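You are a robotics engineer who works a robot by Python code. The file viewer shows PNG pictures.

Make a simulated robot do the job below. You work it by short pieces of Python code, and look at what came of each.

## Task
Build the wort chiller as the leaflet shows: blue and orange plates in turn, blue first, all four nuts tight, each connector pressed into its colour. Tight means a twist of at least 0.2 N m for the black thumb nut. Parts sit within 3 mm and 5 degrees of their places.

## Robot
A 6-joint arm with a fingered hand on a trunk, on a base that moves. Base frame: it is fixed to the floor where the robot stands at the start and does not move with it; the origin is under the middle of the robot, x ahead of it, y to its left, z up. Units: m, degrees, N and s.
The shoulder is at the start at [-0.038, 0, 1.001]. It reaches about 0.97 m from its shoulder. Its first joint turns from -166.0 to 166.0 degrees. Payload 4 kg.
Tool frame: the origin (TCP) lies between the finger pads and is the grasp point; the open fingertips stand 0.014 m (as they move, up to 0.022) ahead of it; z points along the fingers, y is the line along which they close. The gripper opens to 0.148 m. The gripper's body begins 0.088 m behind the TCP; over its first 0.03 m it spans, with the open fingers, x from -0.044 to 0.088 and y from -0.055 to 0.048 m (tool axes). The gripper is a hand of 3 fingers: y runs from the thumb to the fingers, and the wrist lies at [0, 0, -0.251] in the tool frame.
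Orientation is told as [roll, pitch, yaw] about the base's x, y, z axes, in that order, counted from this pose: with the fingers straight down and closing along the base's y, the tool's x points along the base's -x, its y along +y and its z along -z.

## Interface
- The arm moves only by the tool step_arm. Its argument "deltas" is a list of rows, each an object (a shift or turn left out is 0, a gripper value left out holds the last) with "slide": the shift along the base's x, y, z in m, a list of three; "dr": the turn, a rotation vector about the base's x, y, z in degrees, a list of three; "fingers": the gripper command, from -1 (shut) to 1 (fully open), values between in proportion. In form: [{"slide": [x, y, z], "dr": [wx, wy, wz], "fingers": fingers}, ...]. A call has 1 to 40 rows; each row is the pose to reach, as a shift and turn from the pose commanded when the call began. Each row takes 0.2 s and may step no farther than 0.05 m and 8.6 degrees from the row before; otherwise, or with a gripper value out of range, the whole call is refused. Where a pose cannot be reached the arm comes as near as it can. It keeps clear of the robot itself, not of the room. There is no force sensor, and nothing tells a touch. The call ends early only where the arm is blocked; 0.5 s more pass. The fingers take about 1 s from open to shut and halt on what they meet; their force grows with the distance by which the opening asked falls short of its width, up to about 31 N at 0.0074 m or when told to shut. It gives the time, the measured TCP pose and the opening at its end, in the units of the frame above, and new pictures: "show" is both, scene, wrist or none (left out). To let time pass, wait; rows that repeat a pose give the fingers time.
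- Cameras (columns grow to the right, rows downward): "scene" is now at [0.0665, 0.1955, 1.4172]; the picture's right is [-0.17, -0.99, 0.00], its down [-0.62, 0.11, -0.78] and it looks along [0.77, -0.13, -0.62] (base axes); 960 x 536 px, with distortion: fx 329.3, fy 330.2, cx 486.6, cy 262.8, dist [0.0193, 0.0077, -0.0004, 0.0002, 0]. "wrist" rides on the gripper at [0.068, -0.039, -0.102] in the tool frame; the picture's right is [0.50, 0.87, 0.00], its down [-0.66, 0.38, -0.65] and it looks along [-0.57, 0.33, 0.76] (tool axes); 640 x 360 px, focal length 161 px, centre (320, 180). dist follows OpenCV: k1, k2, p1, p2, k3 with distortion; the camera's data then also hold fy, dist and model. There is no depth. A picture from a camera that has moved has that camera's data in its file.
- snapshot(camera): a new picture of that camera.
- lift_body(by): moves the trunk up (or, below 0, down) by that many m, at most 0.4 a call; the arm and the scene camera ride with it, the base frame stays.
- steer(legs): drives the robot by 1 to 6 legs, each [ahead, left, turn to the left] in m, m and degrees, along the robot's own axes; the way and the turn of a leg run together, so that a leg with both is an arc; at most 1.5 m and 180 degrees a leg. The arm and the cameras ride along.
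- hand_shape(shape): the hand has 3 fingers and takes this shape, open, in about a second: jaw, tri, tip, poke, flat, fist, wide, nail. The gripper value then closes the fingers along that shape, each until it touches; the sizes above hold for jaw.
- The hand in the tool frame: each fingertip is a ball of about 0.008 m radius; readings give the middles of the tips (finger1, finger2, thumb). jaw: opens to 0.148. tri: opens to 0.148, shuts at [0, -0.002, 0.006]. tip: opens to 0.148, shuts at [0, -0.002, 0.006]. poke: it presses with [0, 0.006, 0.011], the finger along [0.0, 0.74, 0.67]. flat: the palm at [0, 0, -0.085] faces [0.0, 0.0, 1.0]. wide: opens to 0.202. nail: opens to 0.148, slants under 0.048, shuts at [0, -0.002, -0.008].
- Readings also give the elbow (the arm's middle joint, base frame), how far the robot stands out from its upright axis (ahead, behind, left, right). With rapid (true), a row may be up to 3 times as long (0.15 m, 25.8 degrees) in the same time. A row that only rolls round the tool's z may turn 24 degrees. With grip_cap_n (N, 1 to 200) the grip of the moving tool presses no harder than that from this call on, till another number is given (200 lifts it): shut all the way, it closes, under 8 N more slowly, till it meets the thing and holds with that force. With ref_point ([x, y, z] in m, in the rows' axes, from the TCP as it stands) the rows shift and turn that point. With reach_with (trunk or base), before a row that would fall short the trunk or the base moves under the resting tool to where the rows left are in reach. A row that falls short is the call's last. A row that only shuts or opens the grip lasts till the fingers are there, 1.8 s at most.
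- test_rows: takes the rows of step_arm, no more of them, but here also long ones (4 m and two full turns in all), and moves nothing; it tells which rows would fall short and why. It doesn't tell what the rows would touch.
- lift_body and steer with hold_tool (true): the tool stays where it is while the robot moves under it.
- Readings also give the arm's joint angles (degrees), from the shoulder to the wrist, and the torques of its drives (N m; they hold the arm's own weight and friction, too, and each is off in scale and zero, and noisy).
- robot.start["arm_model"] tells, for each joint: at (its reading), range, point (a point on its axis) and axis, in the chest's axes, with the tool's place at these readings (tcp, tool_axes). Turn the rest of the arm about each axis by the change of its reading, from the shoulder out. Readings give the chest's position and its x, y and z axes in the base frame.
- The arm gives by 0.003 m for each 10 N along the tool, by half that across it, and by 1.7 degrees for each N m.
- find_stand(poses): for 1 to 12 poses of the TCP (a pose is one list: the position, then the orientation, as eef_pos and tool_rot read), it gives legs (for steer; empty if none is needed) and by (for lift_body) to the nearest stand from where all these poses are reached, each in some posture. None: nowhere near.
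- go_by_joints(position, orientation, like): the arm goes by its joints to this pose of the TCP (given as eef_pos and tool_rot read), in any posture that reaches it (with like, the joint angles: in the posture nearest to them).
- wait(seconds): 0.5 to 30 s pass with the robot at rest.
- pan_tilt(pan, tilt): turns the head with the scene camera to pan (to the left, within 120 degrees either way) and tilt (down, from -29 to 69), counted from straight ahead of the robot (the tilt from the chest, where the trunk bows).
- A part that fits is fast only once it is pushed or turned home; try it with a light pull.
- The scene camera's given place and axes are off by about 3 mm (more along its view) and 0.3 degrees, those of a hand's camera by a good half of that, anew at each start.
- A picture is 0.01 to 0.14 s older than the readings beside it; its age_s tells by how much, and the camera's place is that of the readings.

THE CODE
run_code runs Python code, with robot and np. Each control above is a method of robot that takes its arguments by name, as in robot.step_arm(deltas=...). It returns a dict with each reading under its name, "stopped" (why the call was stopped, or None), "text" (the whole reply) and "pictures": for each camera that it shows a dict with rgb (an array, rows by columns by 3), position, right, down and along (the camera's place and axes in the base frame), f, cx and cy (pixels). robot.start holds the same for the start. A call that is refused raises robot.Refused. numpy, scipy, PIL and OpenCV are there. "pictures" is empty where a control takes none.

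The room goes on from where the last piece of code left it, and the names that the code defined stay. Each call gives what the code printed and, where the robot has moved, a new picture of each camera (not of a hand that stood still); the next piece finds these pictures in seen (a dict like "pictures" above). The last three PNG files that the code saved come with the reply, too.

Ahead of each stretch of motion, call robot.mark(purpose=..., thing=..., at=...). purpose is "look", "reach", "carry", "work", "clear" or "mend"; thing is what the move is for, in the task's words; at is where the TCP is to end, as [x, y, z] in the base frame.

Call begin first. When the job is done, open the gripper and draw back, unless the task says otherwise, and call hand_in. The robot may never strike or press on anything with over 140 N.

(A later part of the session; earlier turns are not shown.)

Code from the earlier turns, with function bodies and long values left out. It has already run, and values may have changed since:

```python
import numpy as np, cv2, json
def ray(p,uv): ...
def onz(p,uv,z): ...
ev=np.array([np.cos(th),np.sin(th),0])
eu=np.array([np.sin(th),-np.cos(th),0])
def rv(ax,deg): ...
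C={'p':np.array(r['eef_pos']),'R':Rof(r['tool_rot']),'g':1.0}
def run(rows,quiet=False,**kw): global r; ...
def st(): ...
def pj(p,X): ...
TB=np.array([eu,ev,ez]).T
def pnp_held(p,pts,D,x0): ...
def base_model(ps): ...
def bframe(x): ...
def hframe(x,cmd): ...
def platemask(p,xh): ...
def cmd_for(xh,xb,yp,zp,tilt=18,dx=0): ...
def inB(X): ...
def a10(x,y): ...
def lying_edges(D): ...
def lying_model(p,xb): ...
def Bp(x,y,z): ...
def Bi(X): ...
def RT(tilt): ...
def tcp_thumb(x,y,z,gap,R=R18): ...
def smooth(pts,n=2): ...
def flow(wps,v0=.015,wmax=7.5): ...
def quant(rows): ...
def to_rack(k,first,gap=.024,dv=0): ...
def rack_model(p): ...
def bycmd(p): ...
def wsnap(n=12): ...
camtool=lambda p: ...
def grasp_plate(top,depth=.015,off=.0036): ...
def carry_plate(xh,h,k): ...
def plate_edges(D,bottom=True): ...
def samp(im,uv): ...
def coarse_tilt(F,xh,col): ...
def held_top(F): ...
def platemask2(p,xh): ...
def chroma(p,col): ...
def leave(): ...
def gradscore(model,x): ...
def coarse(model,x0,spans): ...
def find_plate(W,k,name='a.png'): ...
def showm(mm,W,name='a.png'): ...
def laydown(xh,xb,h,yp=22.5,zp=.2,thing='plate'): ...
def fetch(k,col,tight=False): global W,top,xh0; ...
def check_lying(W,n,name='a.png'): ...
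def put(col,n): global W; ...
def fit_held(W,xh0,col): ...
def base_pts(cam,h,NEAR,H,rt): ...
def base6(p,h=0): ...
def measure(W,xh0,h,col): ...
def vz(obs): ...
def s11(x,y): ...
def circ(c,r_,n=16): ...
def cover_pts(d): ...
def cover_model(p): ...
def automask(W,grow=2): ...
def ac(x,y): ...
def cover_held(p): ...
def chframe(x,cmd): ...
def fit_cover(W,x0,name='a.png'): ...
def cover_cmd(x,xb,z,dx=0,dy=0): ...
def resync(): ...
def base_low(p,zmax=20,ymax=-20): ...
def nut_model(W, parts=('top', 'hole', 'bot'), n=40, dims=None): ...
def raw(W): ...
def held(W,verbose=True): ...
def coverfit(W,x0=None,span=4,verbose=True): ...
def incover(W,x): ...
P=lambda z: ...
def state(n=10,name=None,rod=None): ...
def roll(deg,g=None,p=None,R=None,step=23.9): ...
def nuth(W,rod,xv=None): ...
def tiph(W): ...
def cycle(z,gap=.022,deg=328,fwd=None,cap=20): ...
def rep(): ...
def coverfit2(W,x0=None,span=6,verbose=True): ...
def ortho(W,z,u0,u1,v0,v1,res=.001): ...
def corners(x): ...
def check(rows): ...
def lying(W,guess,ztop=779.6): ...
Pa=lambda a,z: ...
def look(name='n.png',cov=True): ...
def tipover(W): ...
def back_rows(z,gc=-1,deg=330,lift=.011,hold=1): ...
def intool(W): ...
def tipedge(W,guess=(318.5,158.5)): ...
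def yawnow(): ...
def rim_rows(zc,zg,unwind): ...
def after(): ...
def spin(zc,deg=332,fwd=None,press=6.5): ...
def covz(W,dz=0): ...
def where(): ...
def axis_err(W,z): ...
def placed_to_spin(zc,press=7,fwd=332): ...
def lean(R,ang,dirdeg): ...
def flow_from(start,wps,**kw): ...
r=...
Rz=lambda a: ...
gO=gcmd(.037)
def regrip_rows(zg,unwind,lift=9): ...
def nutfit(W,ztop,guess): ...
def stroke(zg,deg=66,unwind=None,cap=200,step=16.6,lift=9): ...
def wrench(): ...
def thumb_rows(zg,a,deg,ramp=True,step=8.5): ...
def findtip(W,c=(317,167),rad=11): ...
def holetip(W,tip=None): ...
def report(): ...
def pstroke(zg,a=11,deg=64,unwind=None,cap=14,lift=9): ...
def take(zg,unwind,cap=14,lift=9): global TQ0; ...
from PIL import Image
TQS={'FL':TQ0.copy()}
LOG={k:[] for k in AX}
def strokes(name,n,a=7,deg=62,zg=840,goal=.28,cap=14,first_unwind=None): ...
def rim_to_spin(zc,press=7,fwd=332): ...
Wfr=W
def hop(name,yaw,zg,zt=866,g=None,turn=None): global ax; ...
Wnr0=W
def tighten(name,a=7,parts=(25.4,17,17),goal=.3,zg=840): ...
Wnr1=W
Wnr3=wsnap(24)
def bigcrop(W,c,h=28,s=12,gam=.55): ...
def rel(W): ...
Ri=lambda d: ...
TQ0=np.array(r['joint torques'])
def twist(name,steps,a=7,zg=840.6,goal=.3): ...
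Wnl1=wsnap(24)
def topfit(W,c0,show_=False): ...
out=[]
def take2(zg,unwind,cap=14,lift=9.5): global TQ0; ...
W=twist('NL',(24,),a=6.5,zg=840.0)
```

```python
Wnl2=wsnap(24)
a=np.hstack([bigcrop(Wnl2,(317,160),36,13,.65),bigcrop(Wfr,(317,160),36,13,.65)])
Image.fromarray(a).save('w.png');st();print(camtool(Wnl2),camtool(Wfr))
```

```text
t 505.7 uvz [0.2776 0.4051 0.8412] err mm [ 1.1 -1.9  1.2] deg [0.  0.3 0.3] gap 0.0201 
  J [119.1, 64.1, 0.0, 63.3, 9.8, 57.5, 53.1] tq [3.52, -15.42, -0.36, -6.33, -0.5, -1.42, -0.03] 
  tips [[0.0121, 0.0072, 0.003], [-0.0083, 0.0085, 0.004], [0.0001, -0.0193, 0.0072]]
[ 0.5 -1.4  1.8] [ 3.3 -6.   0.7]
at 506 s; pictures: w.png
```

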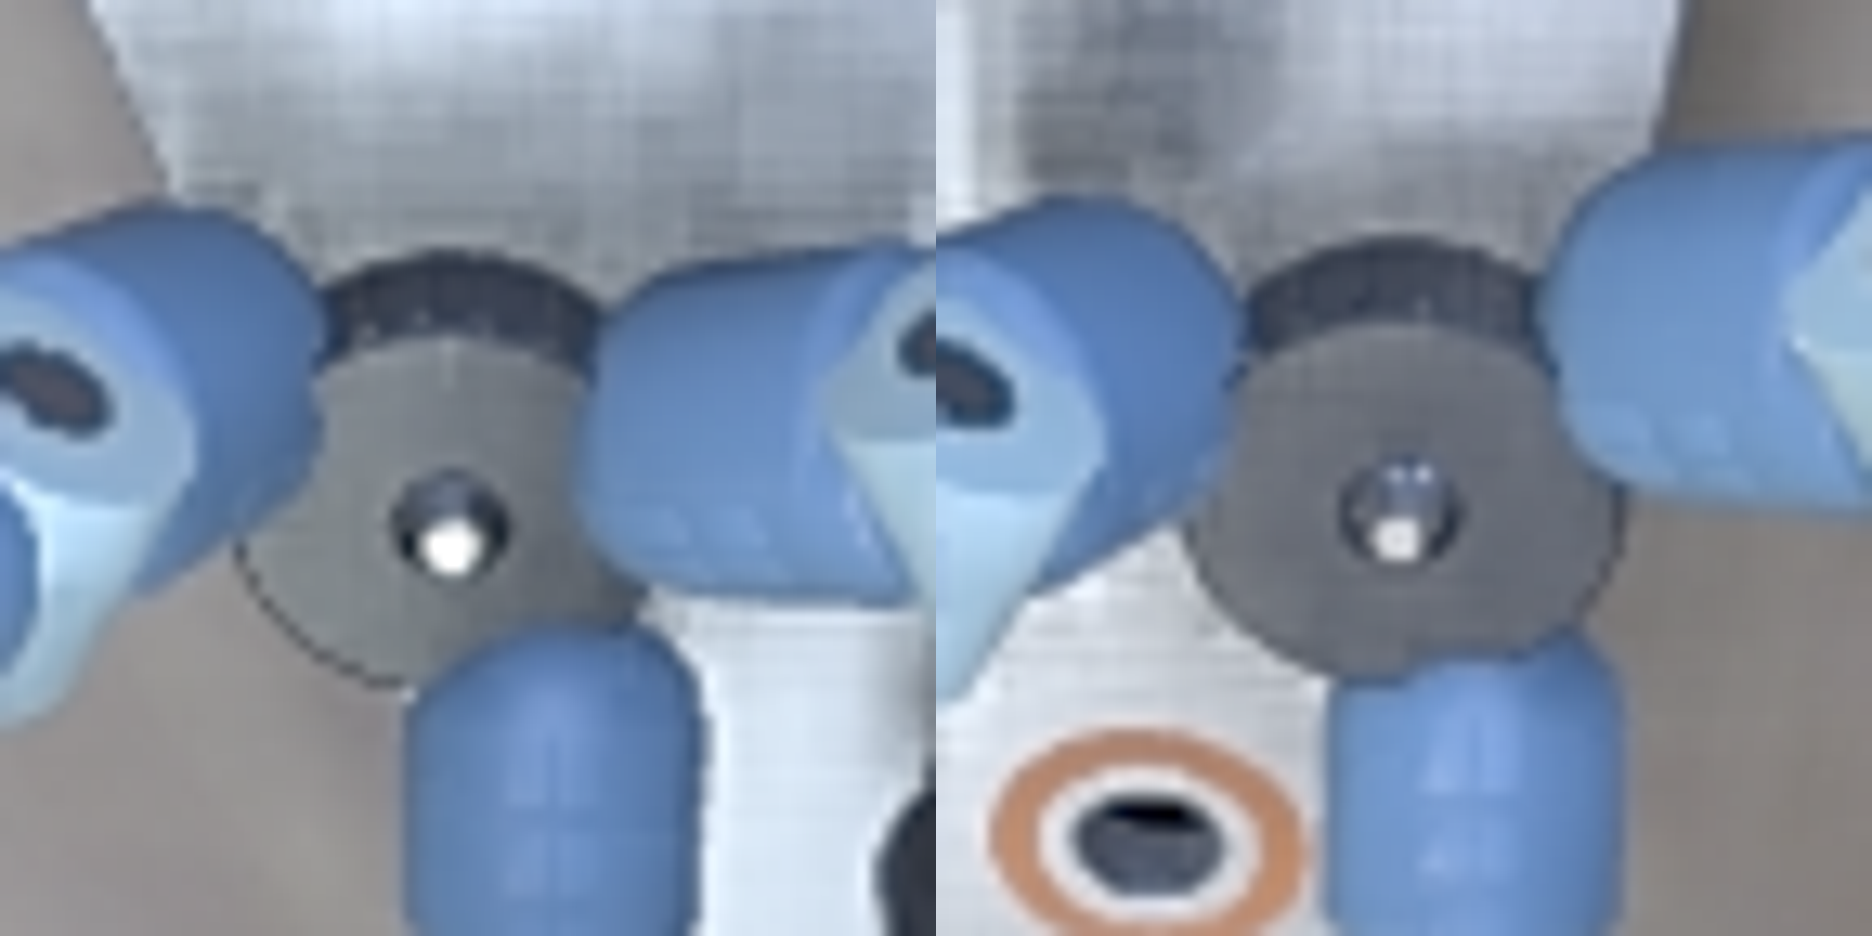

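```python
ax=np.array([270.6,404.3])
W,te=rim_to_spin(853.6,press=7.5);st()
Image.fromarray(W['rgb'][120:220,260:380]).resize((1080,900),Image.BICUBIC).save('w.png')
```

```text
t 512.6 z 850.3 cam [-0.7  1.4  5.7] J7 166.0 tq [3.11, -10.75, -0.31, -0.47, -0.85, 1.25, 0.02] tip-edge 19.44 [319.01 165.49] r [7.7 5.9 9.2] ang [-38.  -3.  -5.]
t 512.6 uvz [0.2693 0.4064 0.8503] err mm [-1.3  2.1  4.2] deg [0.7 0.2 0.4] gap 0.01 
  J [118.5, 62.9, 0.0, 63.7, 9.7, 57.5, 166.0] tq [3.11, -10.75, -0.31, -0.47, -0.85, 1.25, 0.02] 
  tips [[0.0076, -0.0011, 0.0019], [-0.005, 0.0032, 0.0021], [-0.0008, -0.0092, 0.0036]]
at 513 s; pictures: scene, wrist, w.png
```

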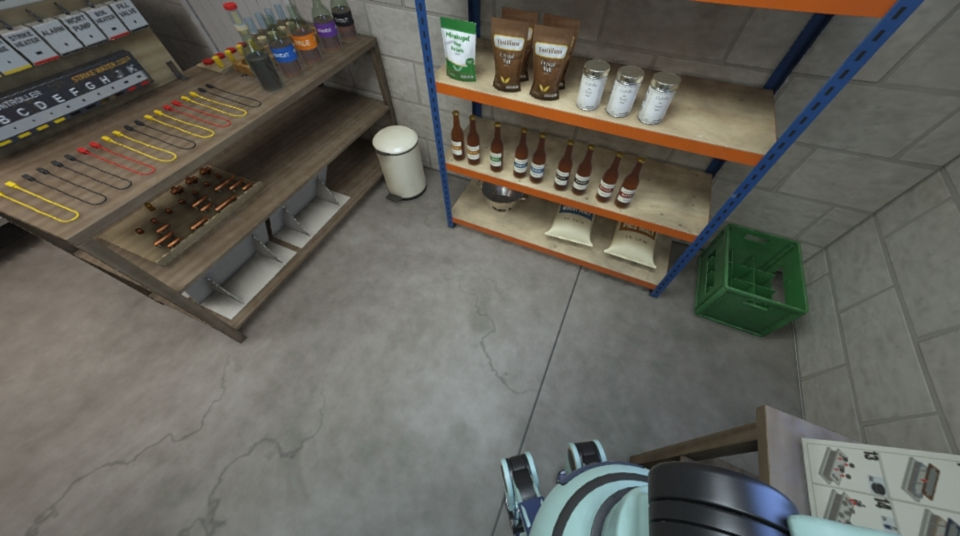

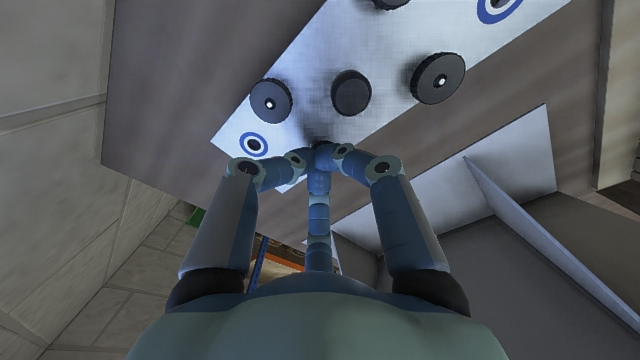

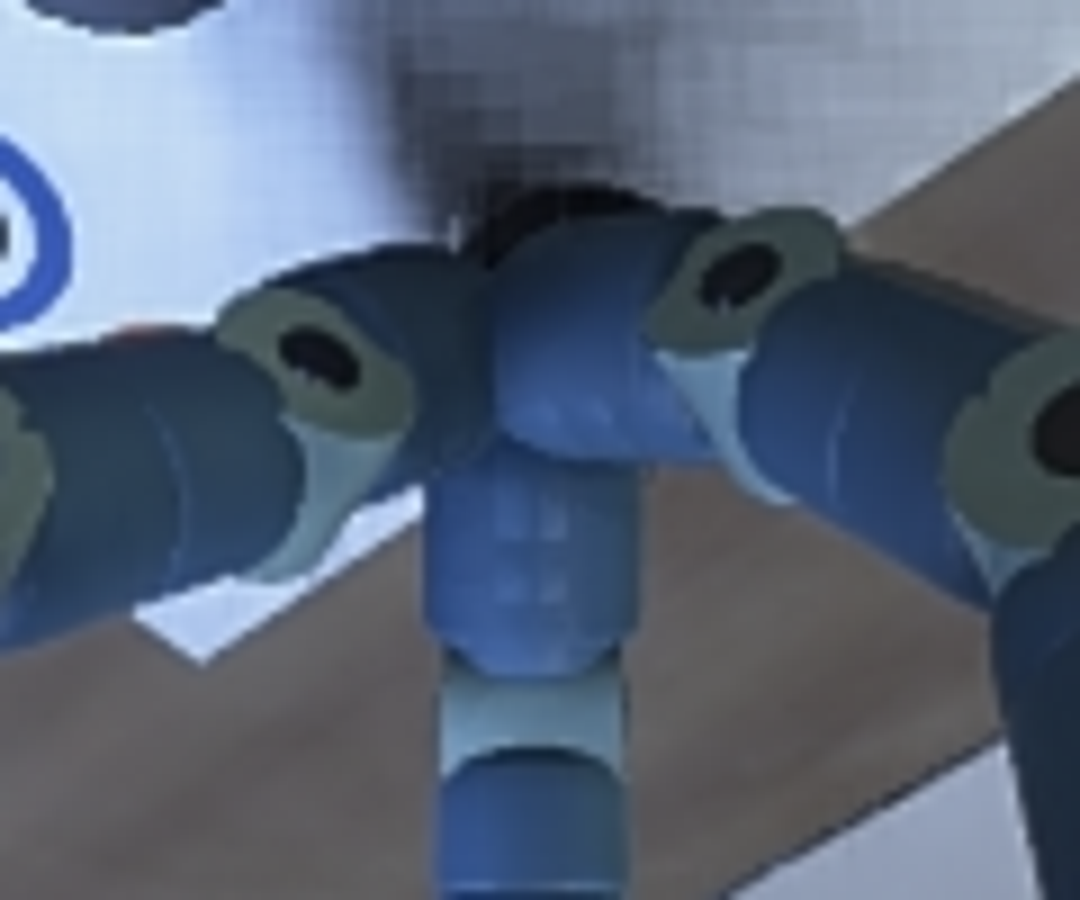

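```python
ax=np.array([271.6,403.4]);zg=839.6
unw=(239.5-yawnow())%360
rows=rim_rows(853.5,zg,unw)[:-2]
run(rows,quiet=True);TQ0=np.array(r['joint torques']);rep();st()
run([(P(zg),C['R'],-1)],quiet=True,grip_cap_n=12);rep();W=wsnap(8);rel(W);st()
Image.fromarray(W['rgb'][90:260,220:420]).resize((1000,850),Image.BICUBIC).save('w.png')
```

```text
t 515.0 J7 29.8 tq [1.31, -15.47, -0.28, -5.2, 0.11, -0.12, -0.05] gap 0.0364 r [27.1 26.3 25.8] ang [ 0. -0.  0.] z [5.9 6.3 5.9]
t 515.0 uvz [0.2736 0.4043 0.8397] err mm [2.  0.9 0.1] deg [ 0.4 -0.  -0.1] gap 0.0364 
  J [118.6, 63.4, 0.0, 64.7, 9.6, 56.3, 29.8] tq [1.31, -15.47, -0.28, -5.2, 0.11, -0.12, -0.05] 
  tips [[0.0234, 0.0137, 0.0059], [-0.0227, 0.0133, 0.0063], [0.0001, -0.0258, 0.0059]]
t 516.5 J7 29.9 tq [3.04, -16.31, -0.27, -6.18, -0.26, -0.07, -0.1] gap 0.0204 r [16.1 17.7 16.6] ang [ 0. -3. -1.] z [5.2 5.2 4.8]
   tips round the nut: r [16.5 15.9 18. ] ang [-6. -1.  2.] z 838.9
t 516.5 uvz [0.2718 0.4021 0.8389] err mm [ 0.2 -1.3 -0.7] deg [ 0.4  0.  -0.1] gap 0.0204 
  J [118.6, 63.4, 0.0, 64.7, 9.7, 56.3, 29.9] tq [3.04, -16.31, -0.27, -6.18, -0.26, -0.07, -0.1] 
  tips [[0.0139, 0.0081, 0.0052], [-0.0149, 0.0095, 0.0052], [-0.0004, -0.0166, 0.0048]]
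at 517 s; pictures: scene, wrist, w.png
```

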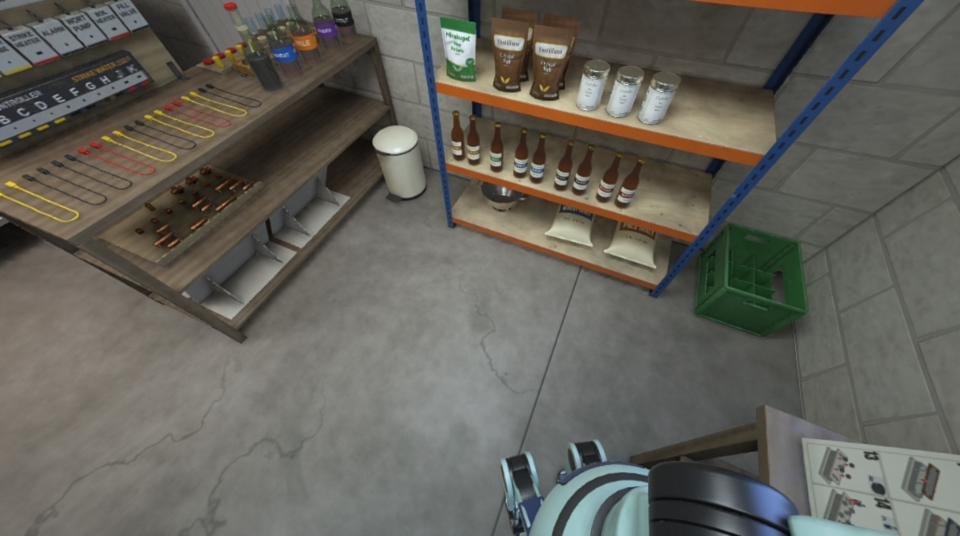

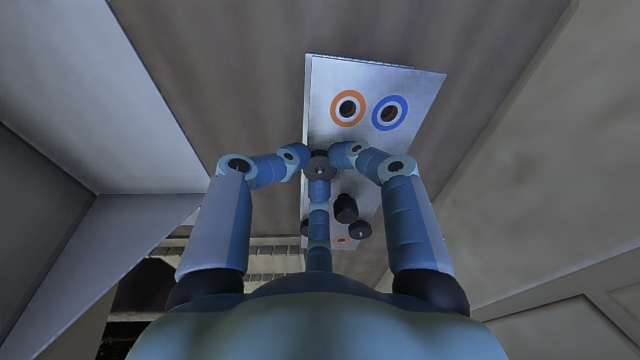

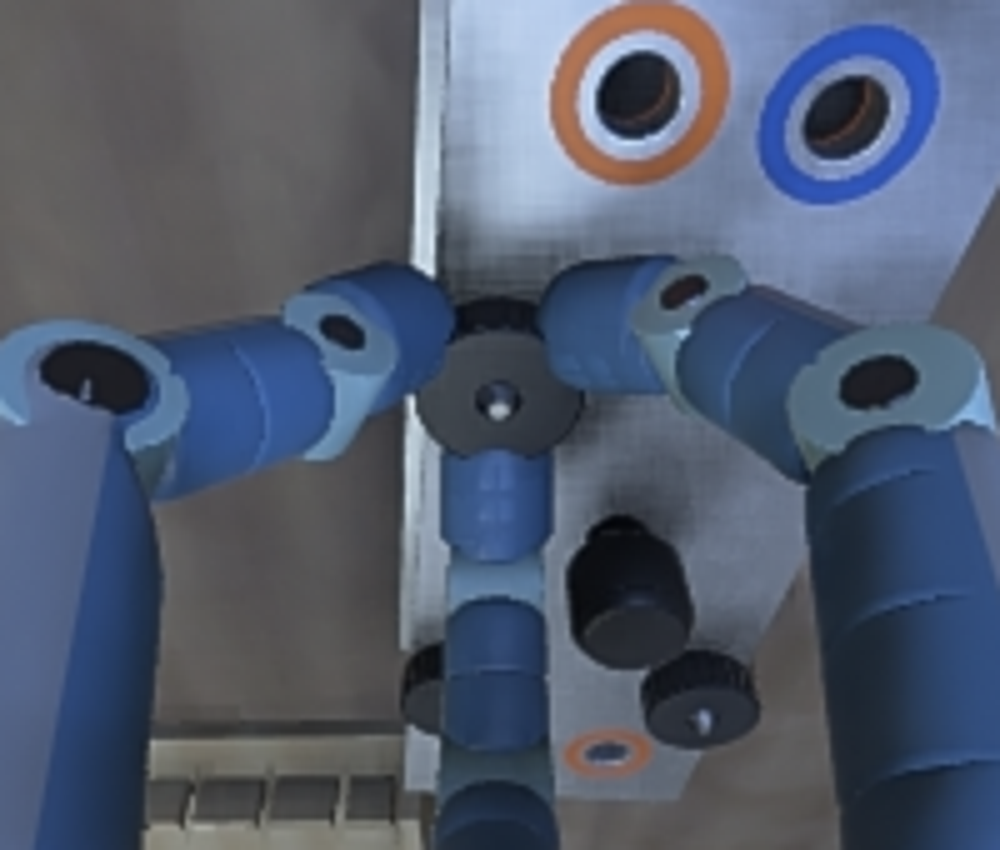

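```python
run(thumb_rows(839.8,7,25.4),quiet=True);W=report();rel(W);LOG['NL'].append(round(W['T'],2));st()
Image.fromarray(W['rgb'][90:260,220:420]).resize((1000,850),Image.BICUBIC).save('w.png')
```

```text
t 517.8 J7 54.4 tq [6.3, -16.14, -0.36, -8.16, -1.45, -1.47, 0.01] gap 0.0204 r [13.8 12.2 20.7] ang [-10.  -8.   0.] z [3.7 4.2 7.9]
   F [-7.3 -5.6 -1.3] nut in tool [ 1.  -3.7] J7 0.09 nut torque 0.08 hole-tip 3.8
   tips round the nut: r [14.7 15.4 17. ] ang [  5. -17.  -3.] z 841.9
t 517.8 uvz [0.2769 0.4052 0.8419] err mm [-0.5 -2.1  2.1] deg [0.  0.5 0.1] gap 0.0204 
  J [119.2, 64.1, 0.0, 63.2, 10.0, 57.7, 54.4] tq [6.3, -16.14, -0.36, -8.16, -1.45, -1.47, 0.01] 
  tips [[0.013, 0.0047, 0.0037], [-0.0096, 0.0075, 0.0042], [0.0, -0.0207, 0.0079]]
at 518 s; pictures: scene, wrist, w.png
```

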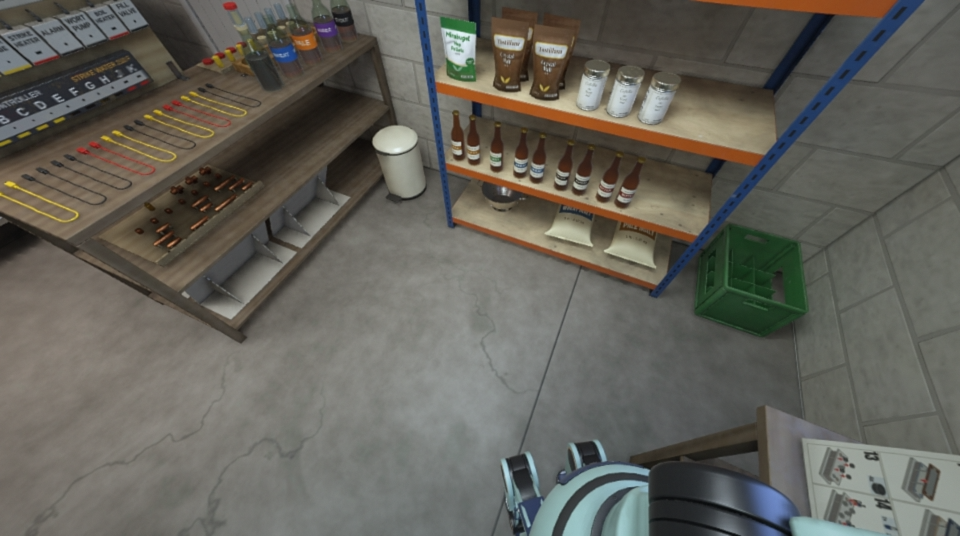

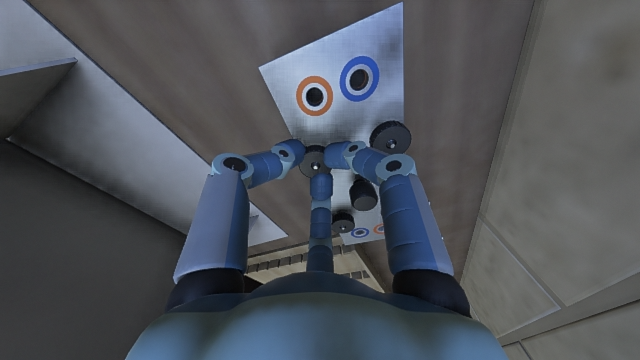

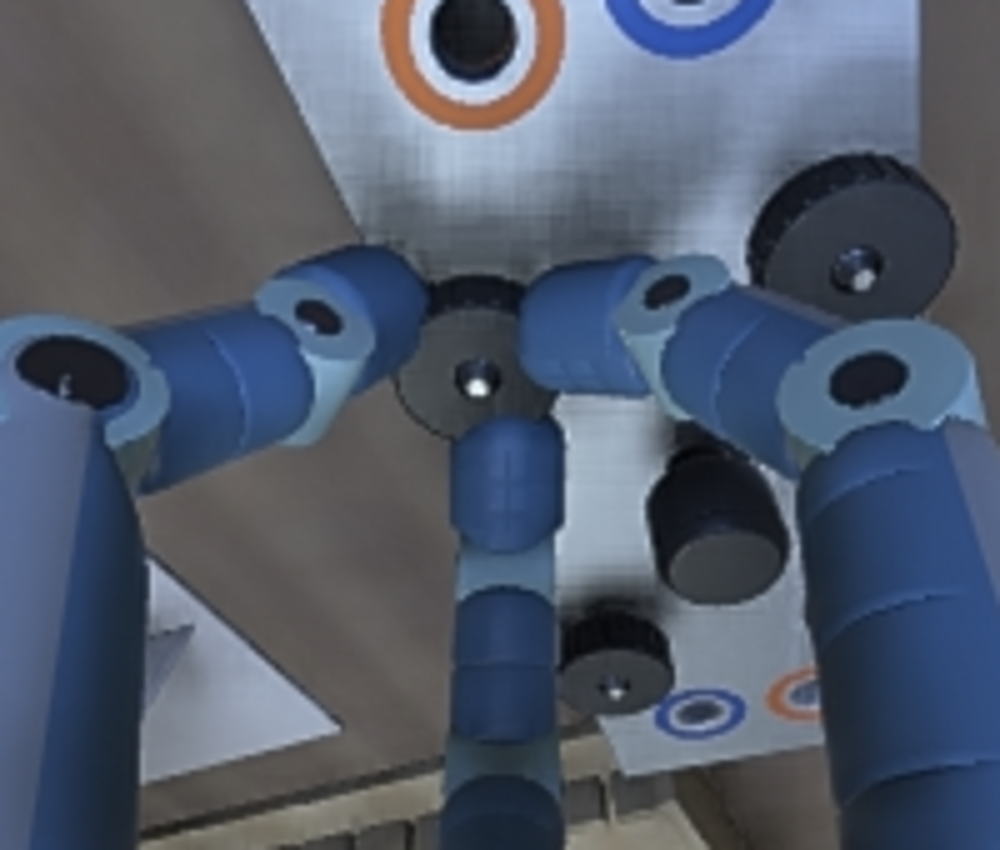

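```python
for i in range(4):
    run(thumb_rows(838.8,7.5,8.4,ramp=False),quiet=True);W=report();rel(W);LOG['NL'].append(round(W['T'],2));print('   yaw',round(yawnow(),1))
    if W['T']>=.3: break
Image.fromarray(W['rgb'][90:260,220:420]).resize((1000,850),Image.BICUBIC).save('w.png')
```

```text
t 518.5 J7 62.4 tq [5.17, -14.41, -0.33, -6.62, -0.97, -1.71, 0.14] gap 0.0212 r [14.5 14.9 22.7] ang [ -5. -13.   0.] z [3.7 3.4 7.7]
   F [-5.5 -6.3  2.8] nut in tool [ 2. -5.] J7 0.22 nut torque 0.19 hole-tip None
   tips round the nut: r [15.8 19.9 17.8] ang [ 15. -20.  -6.] z 840.7
   yaw 205.7
t 519.2 J7 70.7 tq [5.1, -13.91, -0.31, -6.48, -1.02, -1.73, 0.17] gap 0.0208 r [14.5 13.8 22.7] ang [ -5. -18.   0.] z [3.7 3.3 7.7]
   F [-5.6 -6.4  3.5] nut in tool [ 2.9 -4.3] J7 0.25 nut torque 0.21 hole-tip 9.65
   tips round the nut: r [14.6 18.9 18.7] ang [ 15. -20.  -9.] z 840.2
   yaw 197.3
t 519.8 J7 79.4 tq [3.75, -13.9, -0.31, -4.56, -0.77, -0.5, -0.14] gap 0.0204 r [12.9 12.3 20.8] ang [ -0. -12.   0.] z [3.1 2.6 6.6]
   F [-4.2 -1.4  2.4] nut in tool [ 0.8 -6.1] J7 -0.06 nut torque -0.07 hole-tip 4.25
   tips round the nut: r [16.2 17.5 14.8] ang [ 20. -25.  -3.] z 841.0
   yaw 188.9
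t 520.4 J7 87.5 tq [4.52, -14.96, -0.33, -4.49, -0.76, -0.21, -0.09] gap 0.0201 r [12.6 10.7 18.9] ang [  1. -16.   1.] z [3.3 2.6 5.8]
   F [-4.6 -0.1  0.3] nut in tool [ 0.6 -5.1] J7 -0.01 nut torque -0.01 hole-tip 4.4
   tips round the nut: r [15.3 15.1 13.8] ang [ 18. -28.  -1.] z 840.9
   yaw 180.5
at 520 s; pictures: scene, wrist, w.png
```

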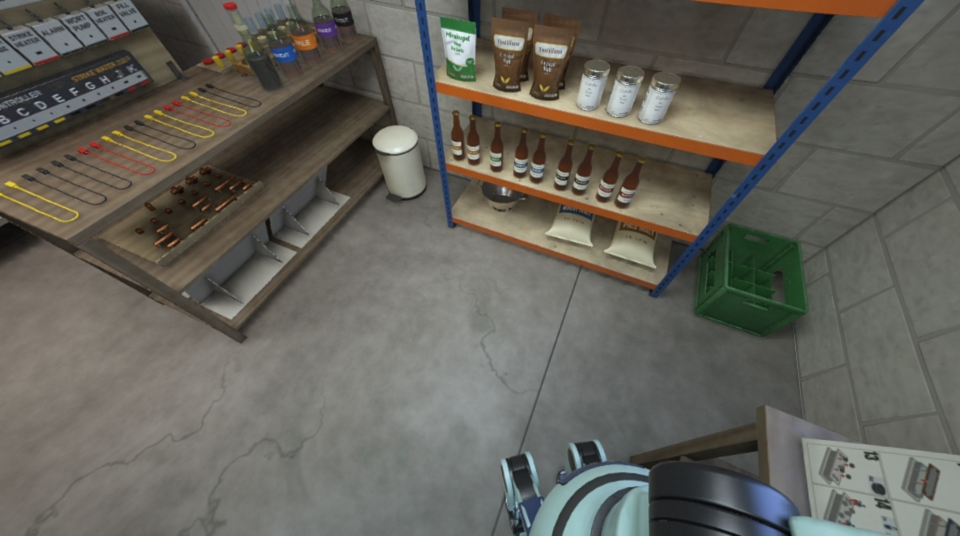

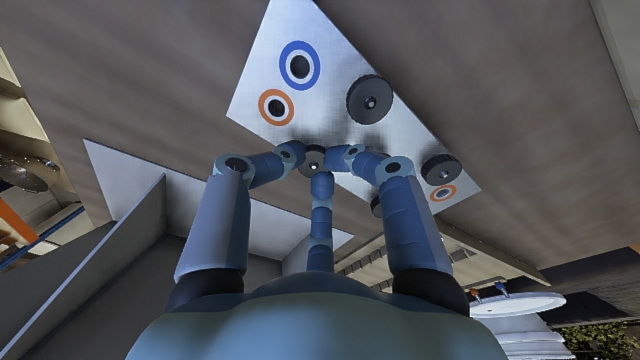

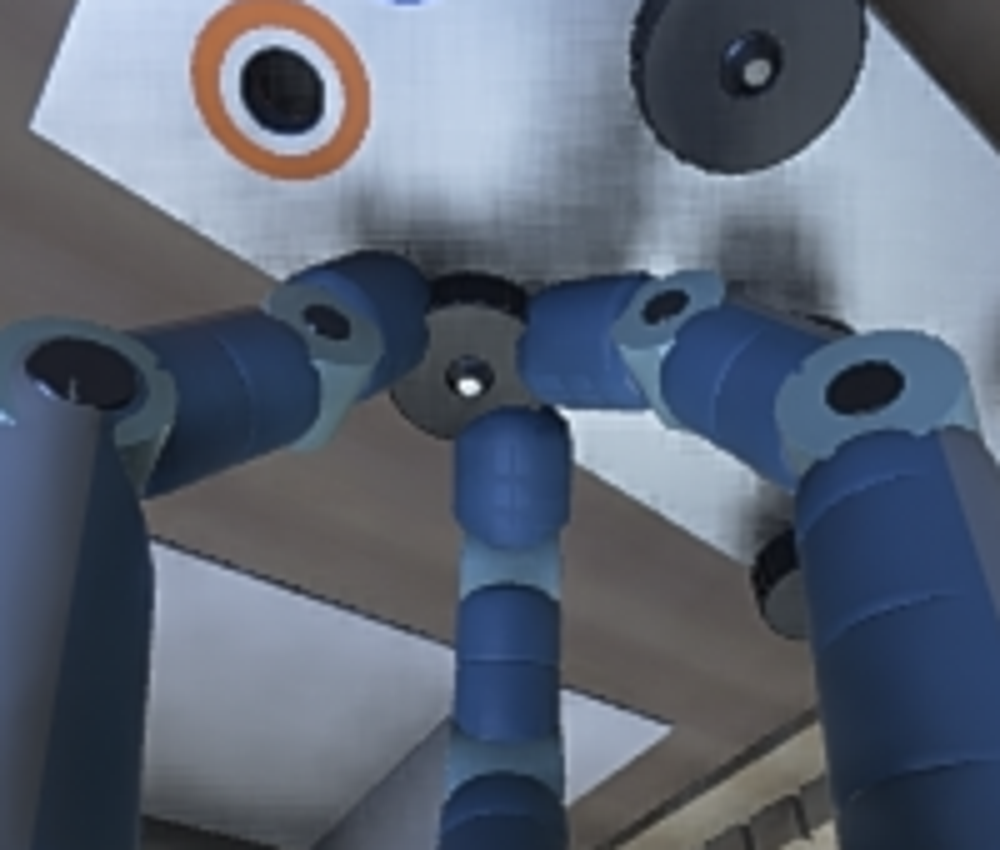

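```python
Wnl3=wsnap(30)
def unroll(W,c,span=70,rad=.0140,z0=.001,z1=.009):
    """the rim's side laid out flat: rows are heights, columns angles in the table's frame"""
    v=(W['position']-c)@TB;a0=np.degrees(np.arctan2(v[1],v[0]));an=np.arange(np.floor(a0-span),a0+span,.5)
    D=np.cos(np.radians(an))[:,None]*eu+np.sin(np.radians(an))[:,None]*ev
    uv=np.array([pj(W,c+D*rad-[0,0,z]) for z in np.linspace(z0,z1,17)]).astype(np.float32)
    return an,cv2.remap(W['f32'].mean(2).astype(np.float32),uv[...,0],uv[...,1],cv2.INTER_CUBIC)
import matplotlib;matplotlib.use('Agg');import matplotlib.pyplot as plt
items=[('FR in NR1',Wnr1,(397.4,131)),('FR in NL1',Wnl1,(449,166)),('FR in NL3',Wnl3,(441,170)),('FR grip',Wfr,(317,162)),('NR0',Wnr0,(319.5,166)),('NR1',Wnr1,(319.4,161)),('NR3',Wnr3,(317.5,165)),('NL1',Wnl1,(317,160.5)),('NL2',Wnl2,(315.5,163)),('NL3',Wnl3,(313.5,164))]
fig,axs=plt.subplots(len(items),2,figsize=(18,14))
for k,(nm,W_,c0) in enumerate(items):
    c,rad,n=topfit(W_,c0);an,im=unroll(W_,c,z0=0,z1=.009);axs[k,0].imshow(im,extent=[an[0],an[-1],0,10],cmap='gray',aspect='auto',vmin=np.percentile(im,2),vmax=np.percentile(im[4:14,80:-80],98)+4);axs[k,0].set_ylabel(nm)
    p=im[3:15].mean(0);hp=p-cv2.GaussianBlur(p[None],(0,0),sigmaX=16)[0];axs[k,1].plot(an,np.clip(hp,-6,6))
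plt.tight_layout();plt.savefig('w.png',dpi=100);plt.close()
```

```text
Traceback (most recent call last):
  File "code172", line 8, in <module>
    import matplotlib;matplotlib.use('Agg');import matplotlib.pyplot as plt
    ^^^^^^^^^^^^^^^^^
ModuleNotFoundError: No module named 'matplotlib'
at 520 s; pictures: none, as the robot has not moved
```

```python
items=[('FR in NR1',Wnr1,(397.4,131)),('FR in NL1',Wnl1,(449,166)),('FR in NL3',Wnl3,(441,170)),('FR grip',Wfr,(317,162)),('NR0',Wnr0,(319.5,166)),('NR1',Wnr1,(319.4,161)),('NR3',Wnr3,(317.5,165)),('NL1',Wnl1,(317,160.5)),('NL2',Wnl2,(315.5,163)),('NL3',Wnl3,(313.5,164))]
def strips(items,fn='w.png'):
    rows_=[]
    for nm,W_,c0 in items:
        c,rad,n=topfit(W_,c0);an,im=unroll(W_,c,z0=-.001,z1=.009)
        hp=im-cv2.GaussianBlur(im,(0,0),sigmaX=14,sigmaY=.01)
        a=cv2.resize(np.clip(128+hp*22,0,255).astype(np.uint8),(len(an)*6,110),interpolation=cv2.INTER_CUBIC);a=cv2.cvtColor(a,cv2.COLOR_GRAY2RGB)
        for t in range(int(np.ceil(an[0]/15))*15,int(an[-1]),15):
            x=int((t-an[0])*12);cv2.line(a,(x,100),(x,110),(255,0,0),2);cv2.putText(a,str(t%360),(x+3,108),0,.45,(255,255,0),1)
        cv2.putText(a,nm,(5,20),0,.7,(0,255,0),2);rows_.append(a[:,:1680]);rows_.append(np.zeros((4,1680,3),np.uint8))
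    Image.fromarray(np.vstack(rows_)).save(fn)
strips(items)
```

```text
at 520 s; pictures: w.png
```

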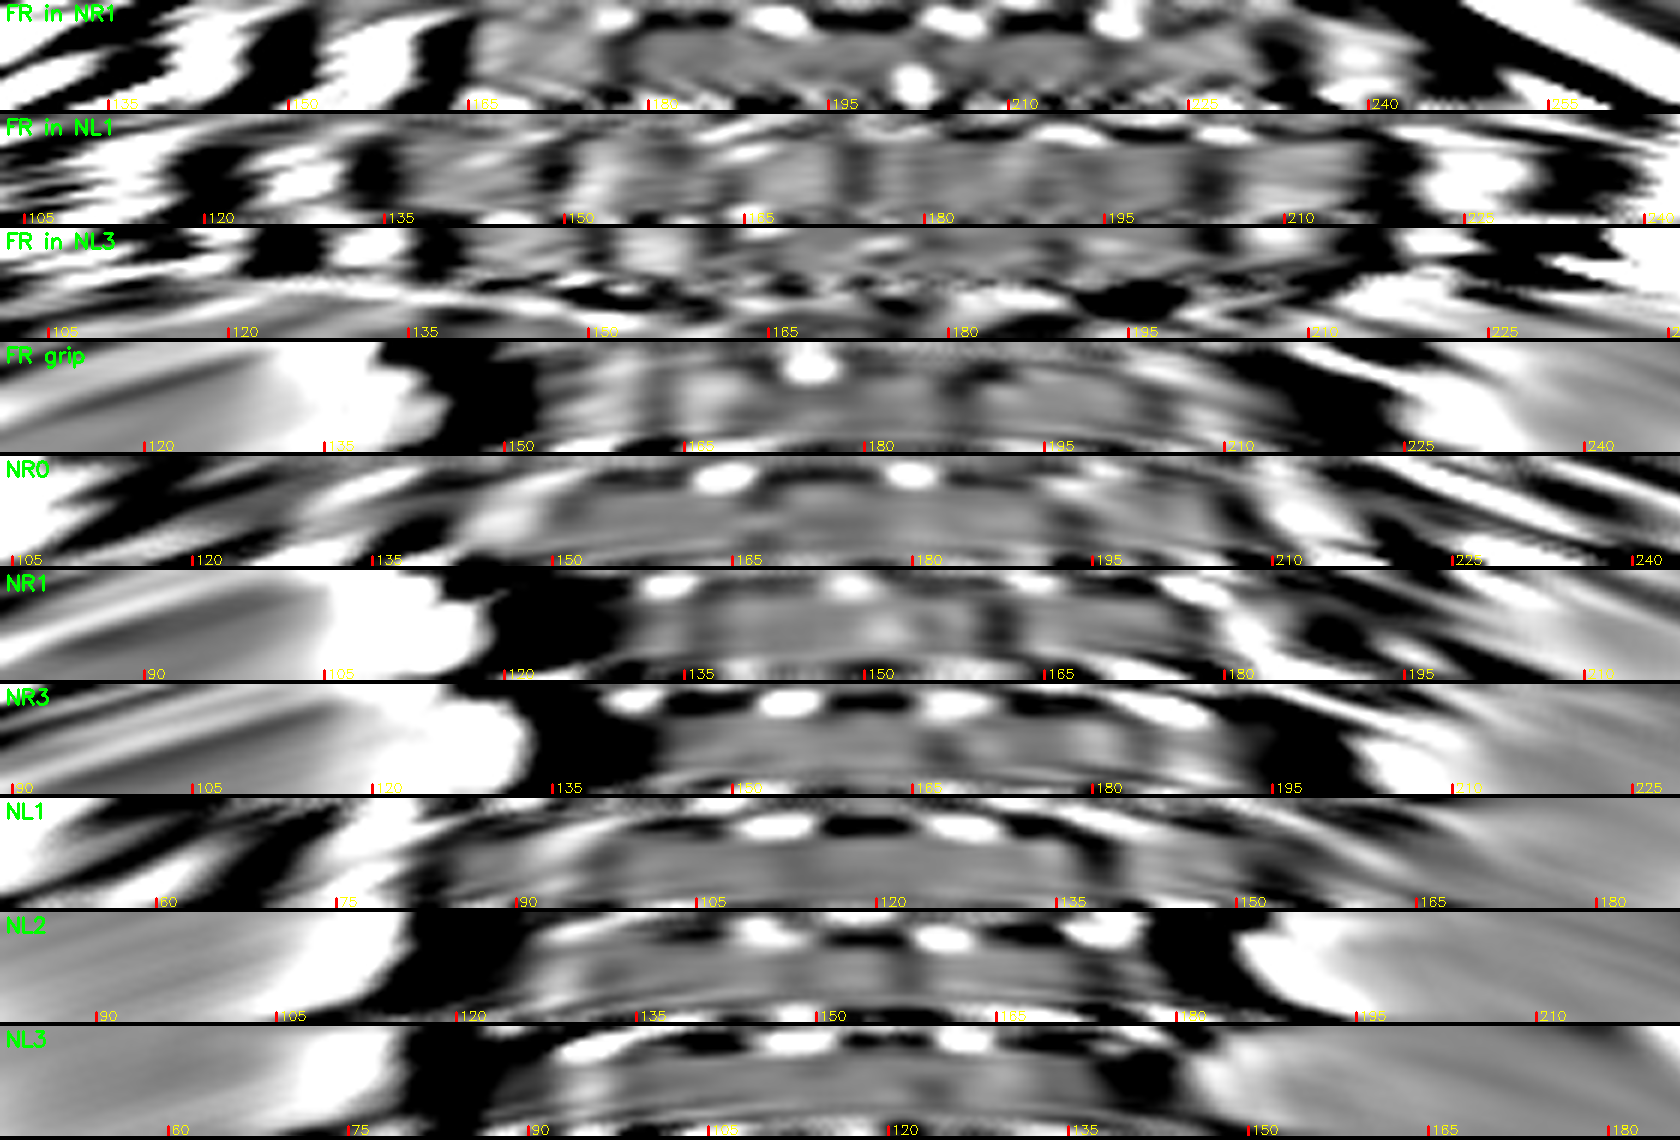

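```python
run(thumb_rows(838.8,7.5,7.5,ramp=False),quiet=True);W=report();rel(W);Wnl4=wsnap(30)
def ribs(W,z=.0008,span=33):
    """phase of the ribs (degrees in the table's frame, modulo 15) and its strength"""
    tip=findtip(W,(316,166),8);c0=tip-[0,1.7];c,rad,n=topfit(W,c0);ct=onz(W,c0,.836)
    v=(W['position']-c);v[2]=0;v/=np.linalg.norm(v);s=np.cross([0,0,1],v);c=c+s*((ct-c)@s)
    best=None
    for dz in np.arange(-.001,.0026,.0003):
        an,im=unroll(W,c,span=span,z0=dz-.0005,z1=dz+.0005);p=im.mean(0);hp=p-cv2.GaussianBlur(p[None],(0,0),sigmaX=16)[0];w=np.hanning(len(an)+20)[10:-10]
        f=(hp*w*np.exp(1j*np.radians(an*24))).sum()/w.sum()
        if best is None or abs(f)>abs(best[0]): best=(f,dz)
    return round(np.degrees(np.angle(best[0]))/24%15,1),round(abs(best[0]),2),round(best[1]*1e3,1)
for nm,W_ in [('FR',Wfr),('NR0',Wnr0),('NR1',Wnr1),('NR3',Wnr3),('NL1',Wnl1),('NL2',Wnl2),('NL3',Wnl3),('NL4',Wnl4)]: print(nm,ribs(W_))
Image.fromarray(np.hstack([bigcrop(Wnl3,(314,160),24,18),bigcrop(Wnl4,(314,160),24,18)])).save('w.png')
```

```text
t 521.1 J7 95.2 tq [5.07, -14.26, -0.36, -5.1, -1.02, -0.38, 0.03] gap 0.02 r [14.1 11.  18.9] ang [ -3. -15.   1.] z [2.9 1.9 5.8]
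   F [-5.7 -1.   1. ] nut in tool [ 1.5 -5.2] J7 0.11 nut torque 0.09 hole-tip 6.1
   tips round the nut: r [16.  16.  13.8] ang [ 17. -24.  -5.] z 840.0
FR (np.float64(9.1), np.float64(1.22), np.float64(1.1))
NR0 (np.float64(13.6), np.float64(2.88), np.float64(0.8))
NR1 (np.float64(13.8), np.float64(2.55), np.float64(0.8))
NR3 (np.float64(2.8), np.float64(4.21), np.float64(0.5))
NL1 (np.float64(5.9), np.float64(4.2), np.float64(1.4))
NL2 (np.float64(11.0), np.float64(3.4), np.float64(1.1))
NL3 (np.float64(6.7), np.float64(3.88), np.float64(0.2))
NL4 (np.float64(4.8), np.float64(4.68), np.float64(1.1))
at 521 s; pictures: scene, wrist, w.png
```

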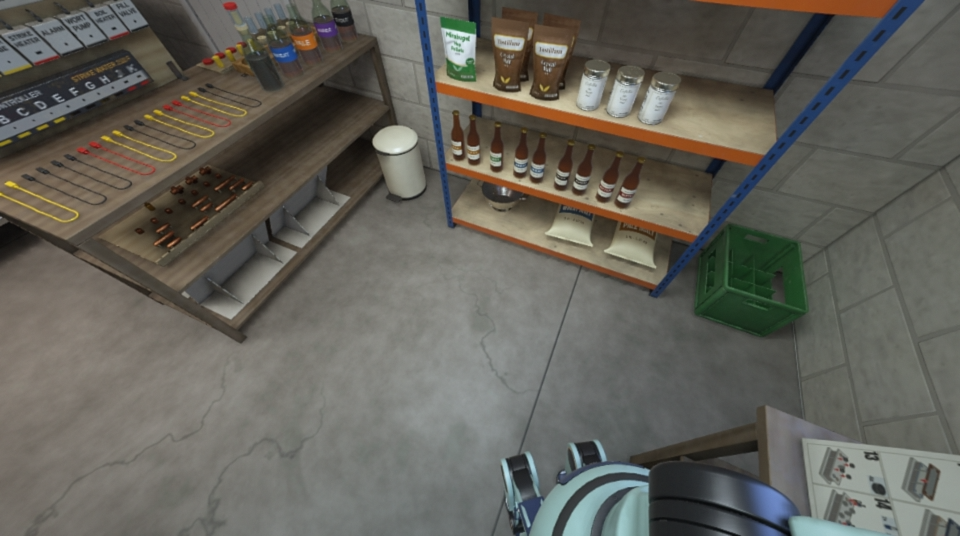

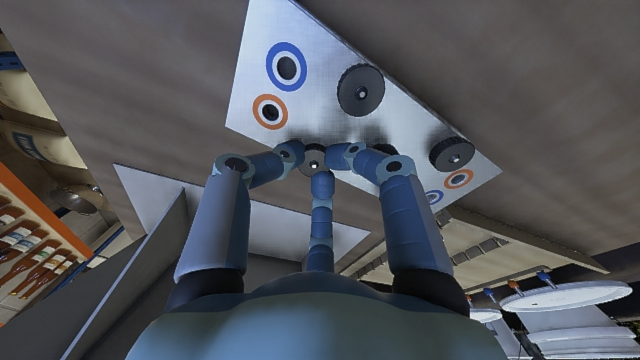

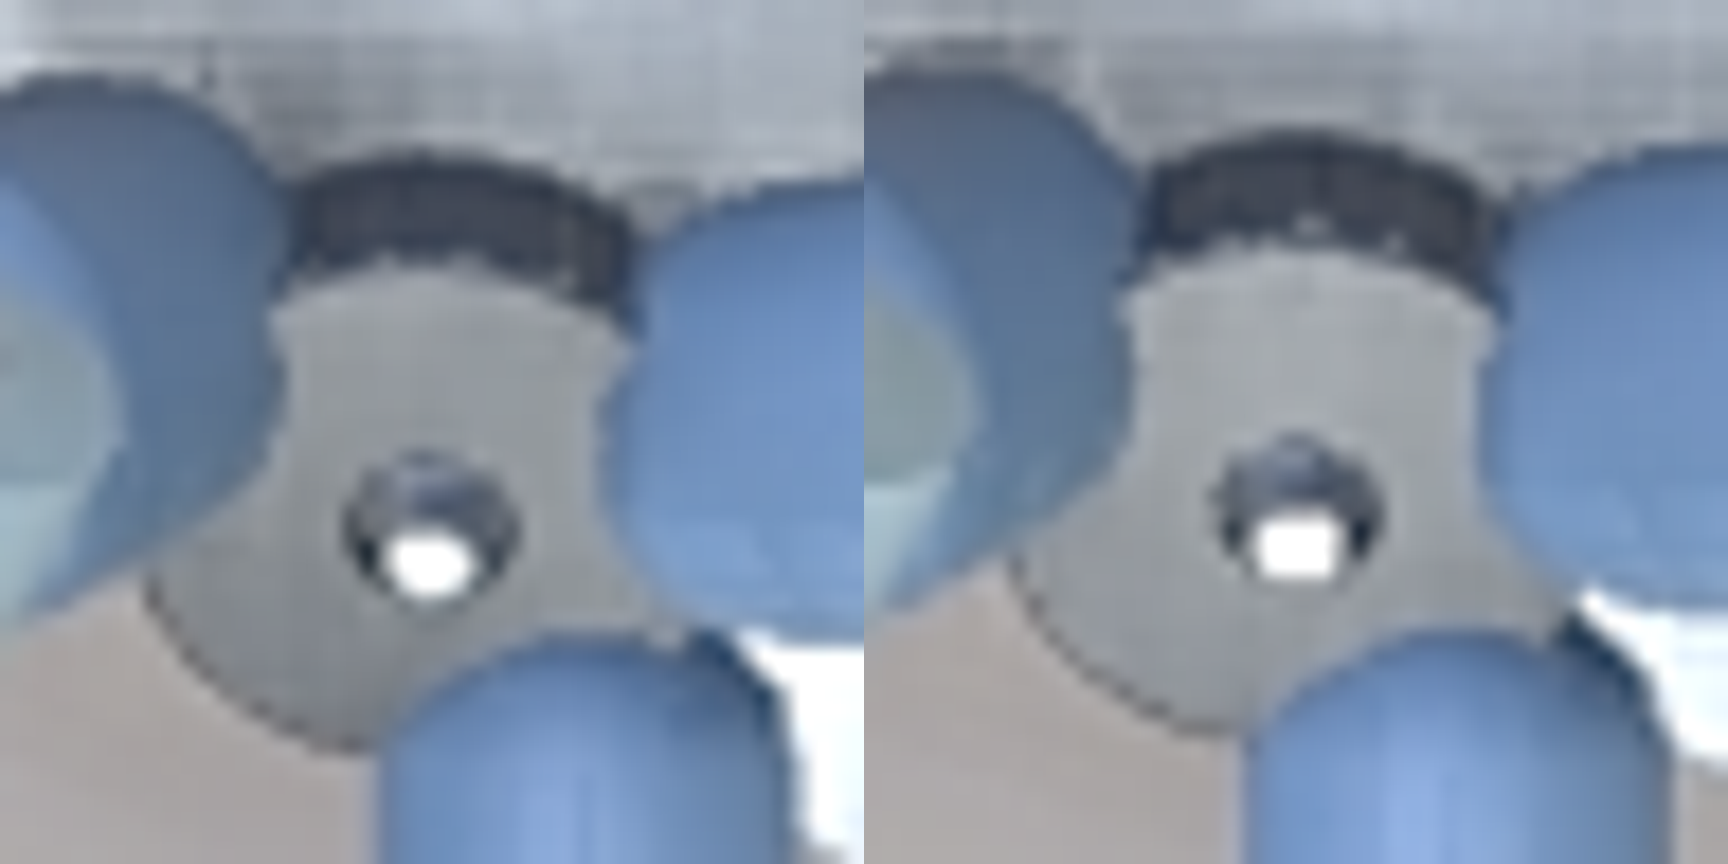

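```python
ax=np.array([271.4,403.2]);zg=837.6
p0,R0_=C['p'],C['R'];up=P(850);e=8.5;pc=P(840);unw=359.5-yawnow();print(unw)
rows=[(pc,R0_,-1),(pc,R0_,gO),(up,R0_@rv([0,0,1],-e),gO)]
# high enough for the open fingers to pass over the knob while the wrist unwinds
rows+=[(P(864),R0_@rv([0,0,1],-2*e),gO)]
rows+=roll(-(unw-3*e),gO,P(864),rows[-1][1],step=23.95);Rn=R0_@rv([0,0,1],-unw)
rows+=[(P(850),Rn,gO),(P(841),Rn,gO),(P(zg),Rn,gO)]
run(rows,quiet=True);TQ0=TQS['NL0']=np.array([1.7,-15.85,-.3,-5.2,.05,-.11,-.06]);rep();st();print(wrench().round(1))
W=wsnap(16);Wnl5=W;rel(W);print(ribs(W))
Image.fromarray(W['rgb'][90:260,220:420]).resize((1000,850),Image.BICUBIC).save('w.png')
```

```text
186.5
t 524.6 J7 -90.6 tq [1.76, -12.97, -0.34, -2.97, -0.03, 0.53, -0.1] gap 0.0372 r [27.  25.7 26.1] ang [ 2. -0.  0.] z [6.2 6.2 4.9]
t 524.6 uvz [0.272  0.4037 0.8402] err mm [0.6 0.5 2.6] deg [0.2 0.1 0.4] gap 0.0372 
  J [118.6, 63.8, 0.0, 64.0, 9.7, 56.9, -90.6] tq [1.76, -12.97, -0.34, -2.97, -0.03, 0.53, -0.1] 
  tips [[0.0229, 0.0143, 0.0062], [-0.0222, 0.0129, 0.0062], [0.0, -0.0261, 0.0049]]
[-0.6  2.6  3.4]
   tips round the nut: r [27.8 25.8 25.2] ang [ 3. -2.  1.] z 840.2
(np.float64(4.6), np.float64(1.97), np.float64(1.7))
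at 525 s; pictures: scene, wrist, w.png
```

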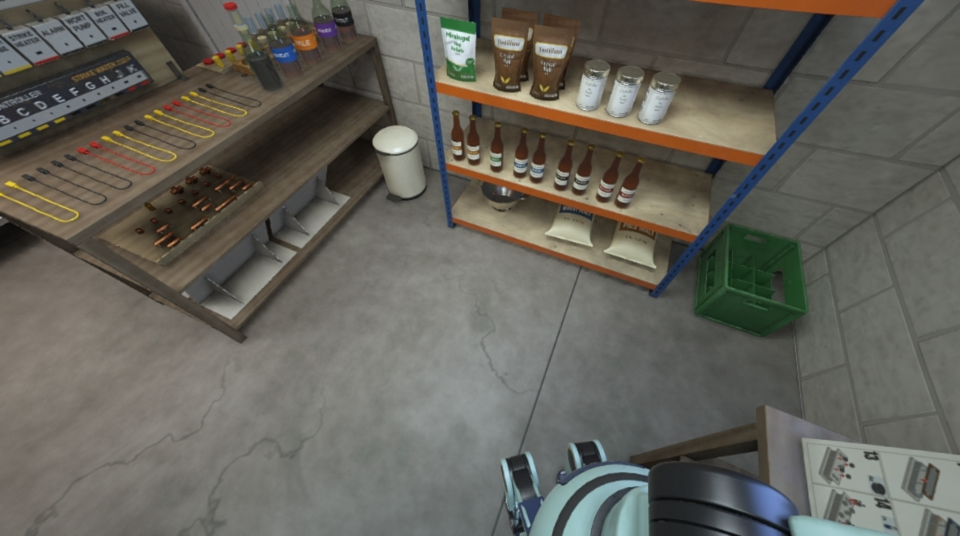

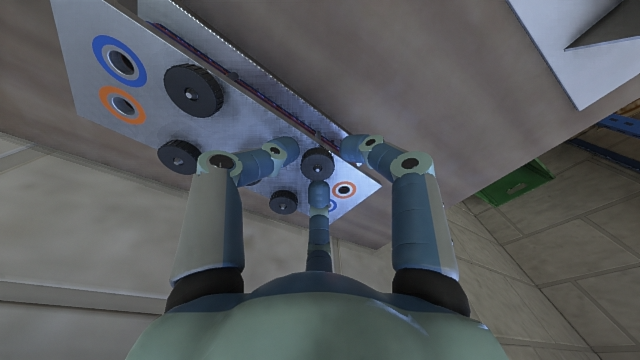

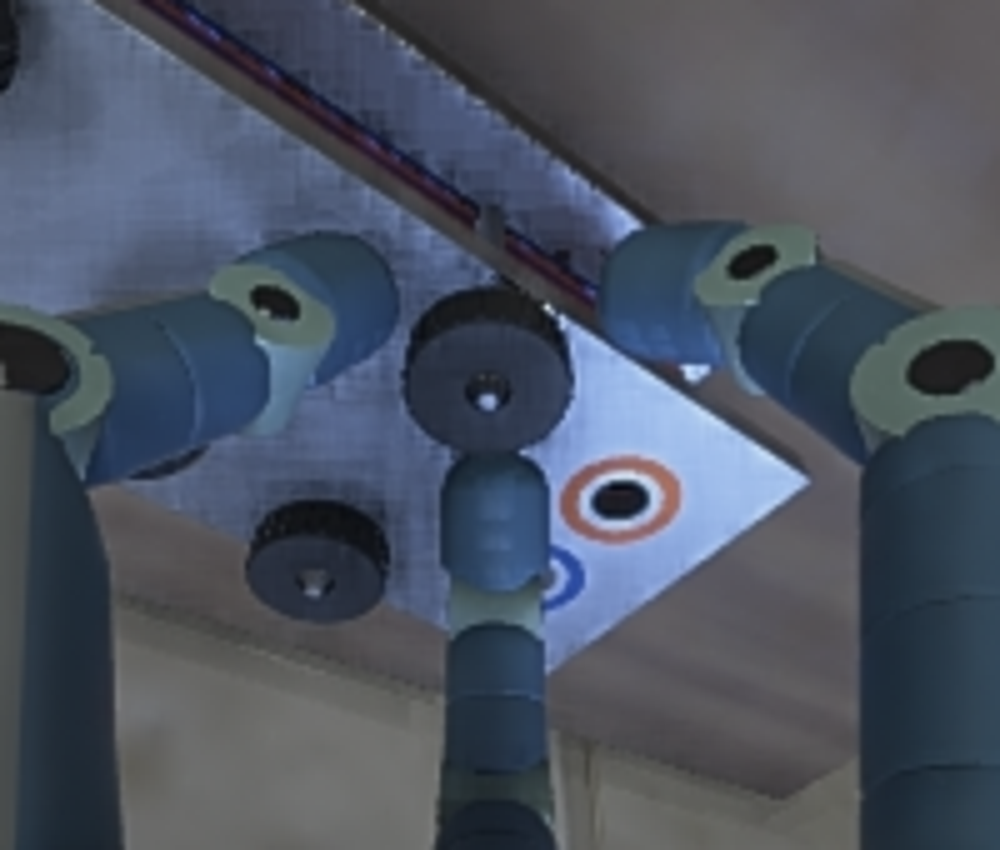

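```python
zg=839.3
run([(P(zg),C['R'],-1)],quiet=True,grip_cap_n=12);rep()
PH=[]
def step(d,a,zg,ramp=False,name='NL'):
    run(thumb_rows(zg,a,d,ramp=ramp),quiet=True);W=report();rel(W);W2=wsnap(20);LOG[name].append(round(W['T'],2));W2['T']=W['T']
    try: ph=ribs(W2)
    except Exception as e_: ph=None
    PH.append((name,round(yawnow(),1),round(W['T'],2),ph));print('   yaw',round(yawnow(),1),'ribs',[float(x) for x in ph] if ph else None);return W2
W=step(17,7,zg,True)
if W['T']<.3: W=step(8.4,7,zg)
Image.fromarray(W['rgb'][90:260,220:420]).resize((1000,850),Image.BICUBIC).save('w.png')
```

```text
t 525.3 J7 -90.6 tq [1.6, -15.53, -0.35, -4.69, -0.02, 0.21, -0.05] gap 0.0279 r [20.9 20.5 21.3] ang [-0. -1. -0.] z [5.3 5.9 5. ]
t 526.4 J7 -73.1 tq [-1.68, -15.39, -0.35, -4.96, 1.4, 0.48, 0.22] gap 0.0216 r [13.5 12.3 19.1] ang [-14.  -9.  -2.] z [3.9 3.1 6.8]
   F [5.9 2.2 0.4] nut in tool [ 0.5 -4.3] J7 0.3 nut torque 0.28 hole-tip 7.75
   tips round the nut: r [14.9 15.7 14.9] ang [  3. -20.  -4.] z 840.2
   yaw 342.5 ribs [8.7, 4.41, -1.0]
t 527.1 J7 -64.3 tq [2.08, -16.94, -0.36, -7.41, 0.1, -1.48, -0.05] gap 0.0221 r [10.5 13.4 20.7] ang [-1. -0.  0.] z [2.4 3.8 4.8]
   F [ 0.2 -5.5  0.3] nut in tool [-3.6 -5.5] J7 0.03 nut torque 0.07 hole-tip 4.25
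   tips round the nut: r [16.6 14.7 15.6] ang [ 10. -27.  13.] z 839.8
   yaw 334.1 ribs [11.5, 0.27, 2.3]
at 527 s; pictures: scene, wrist, w.png
```

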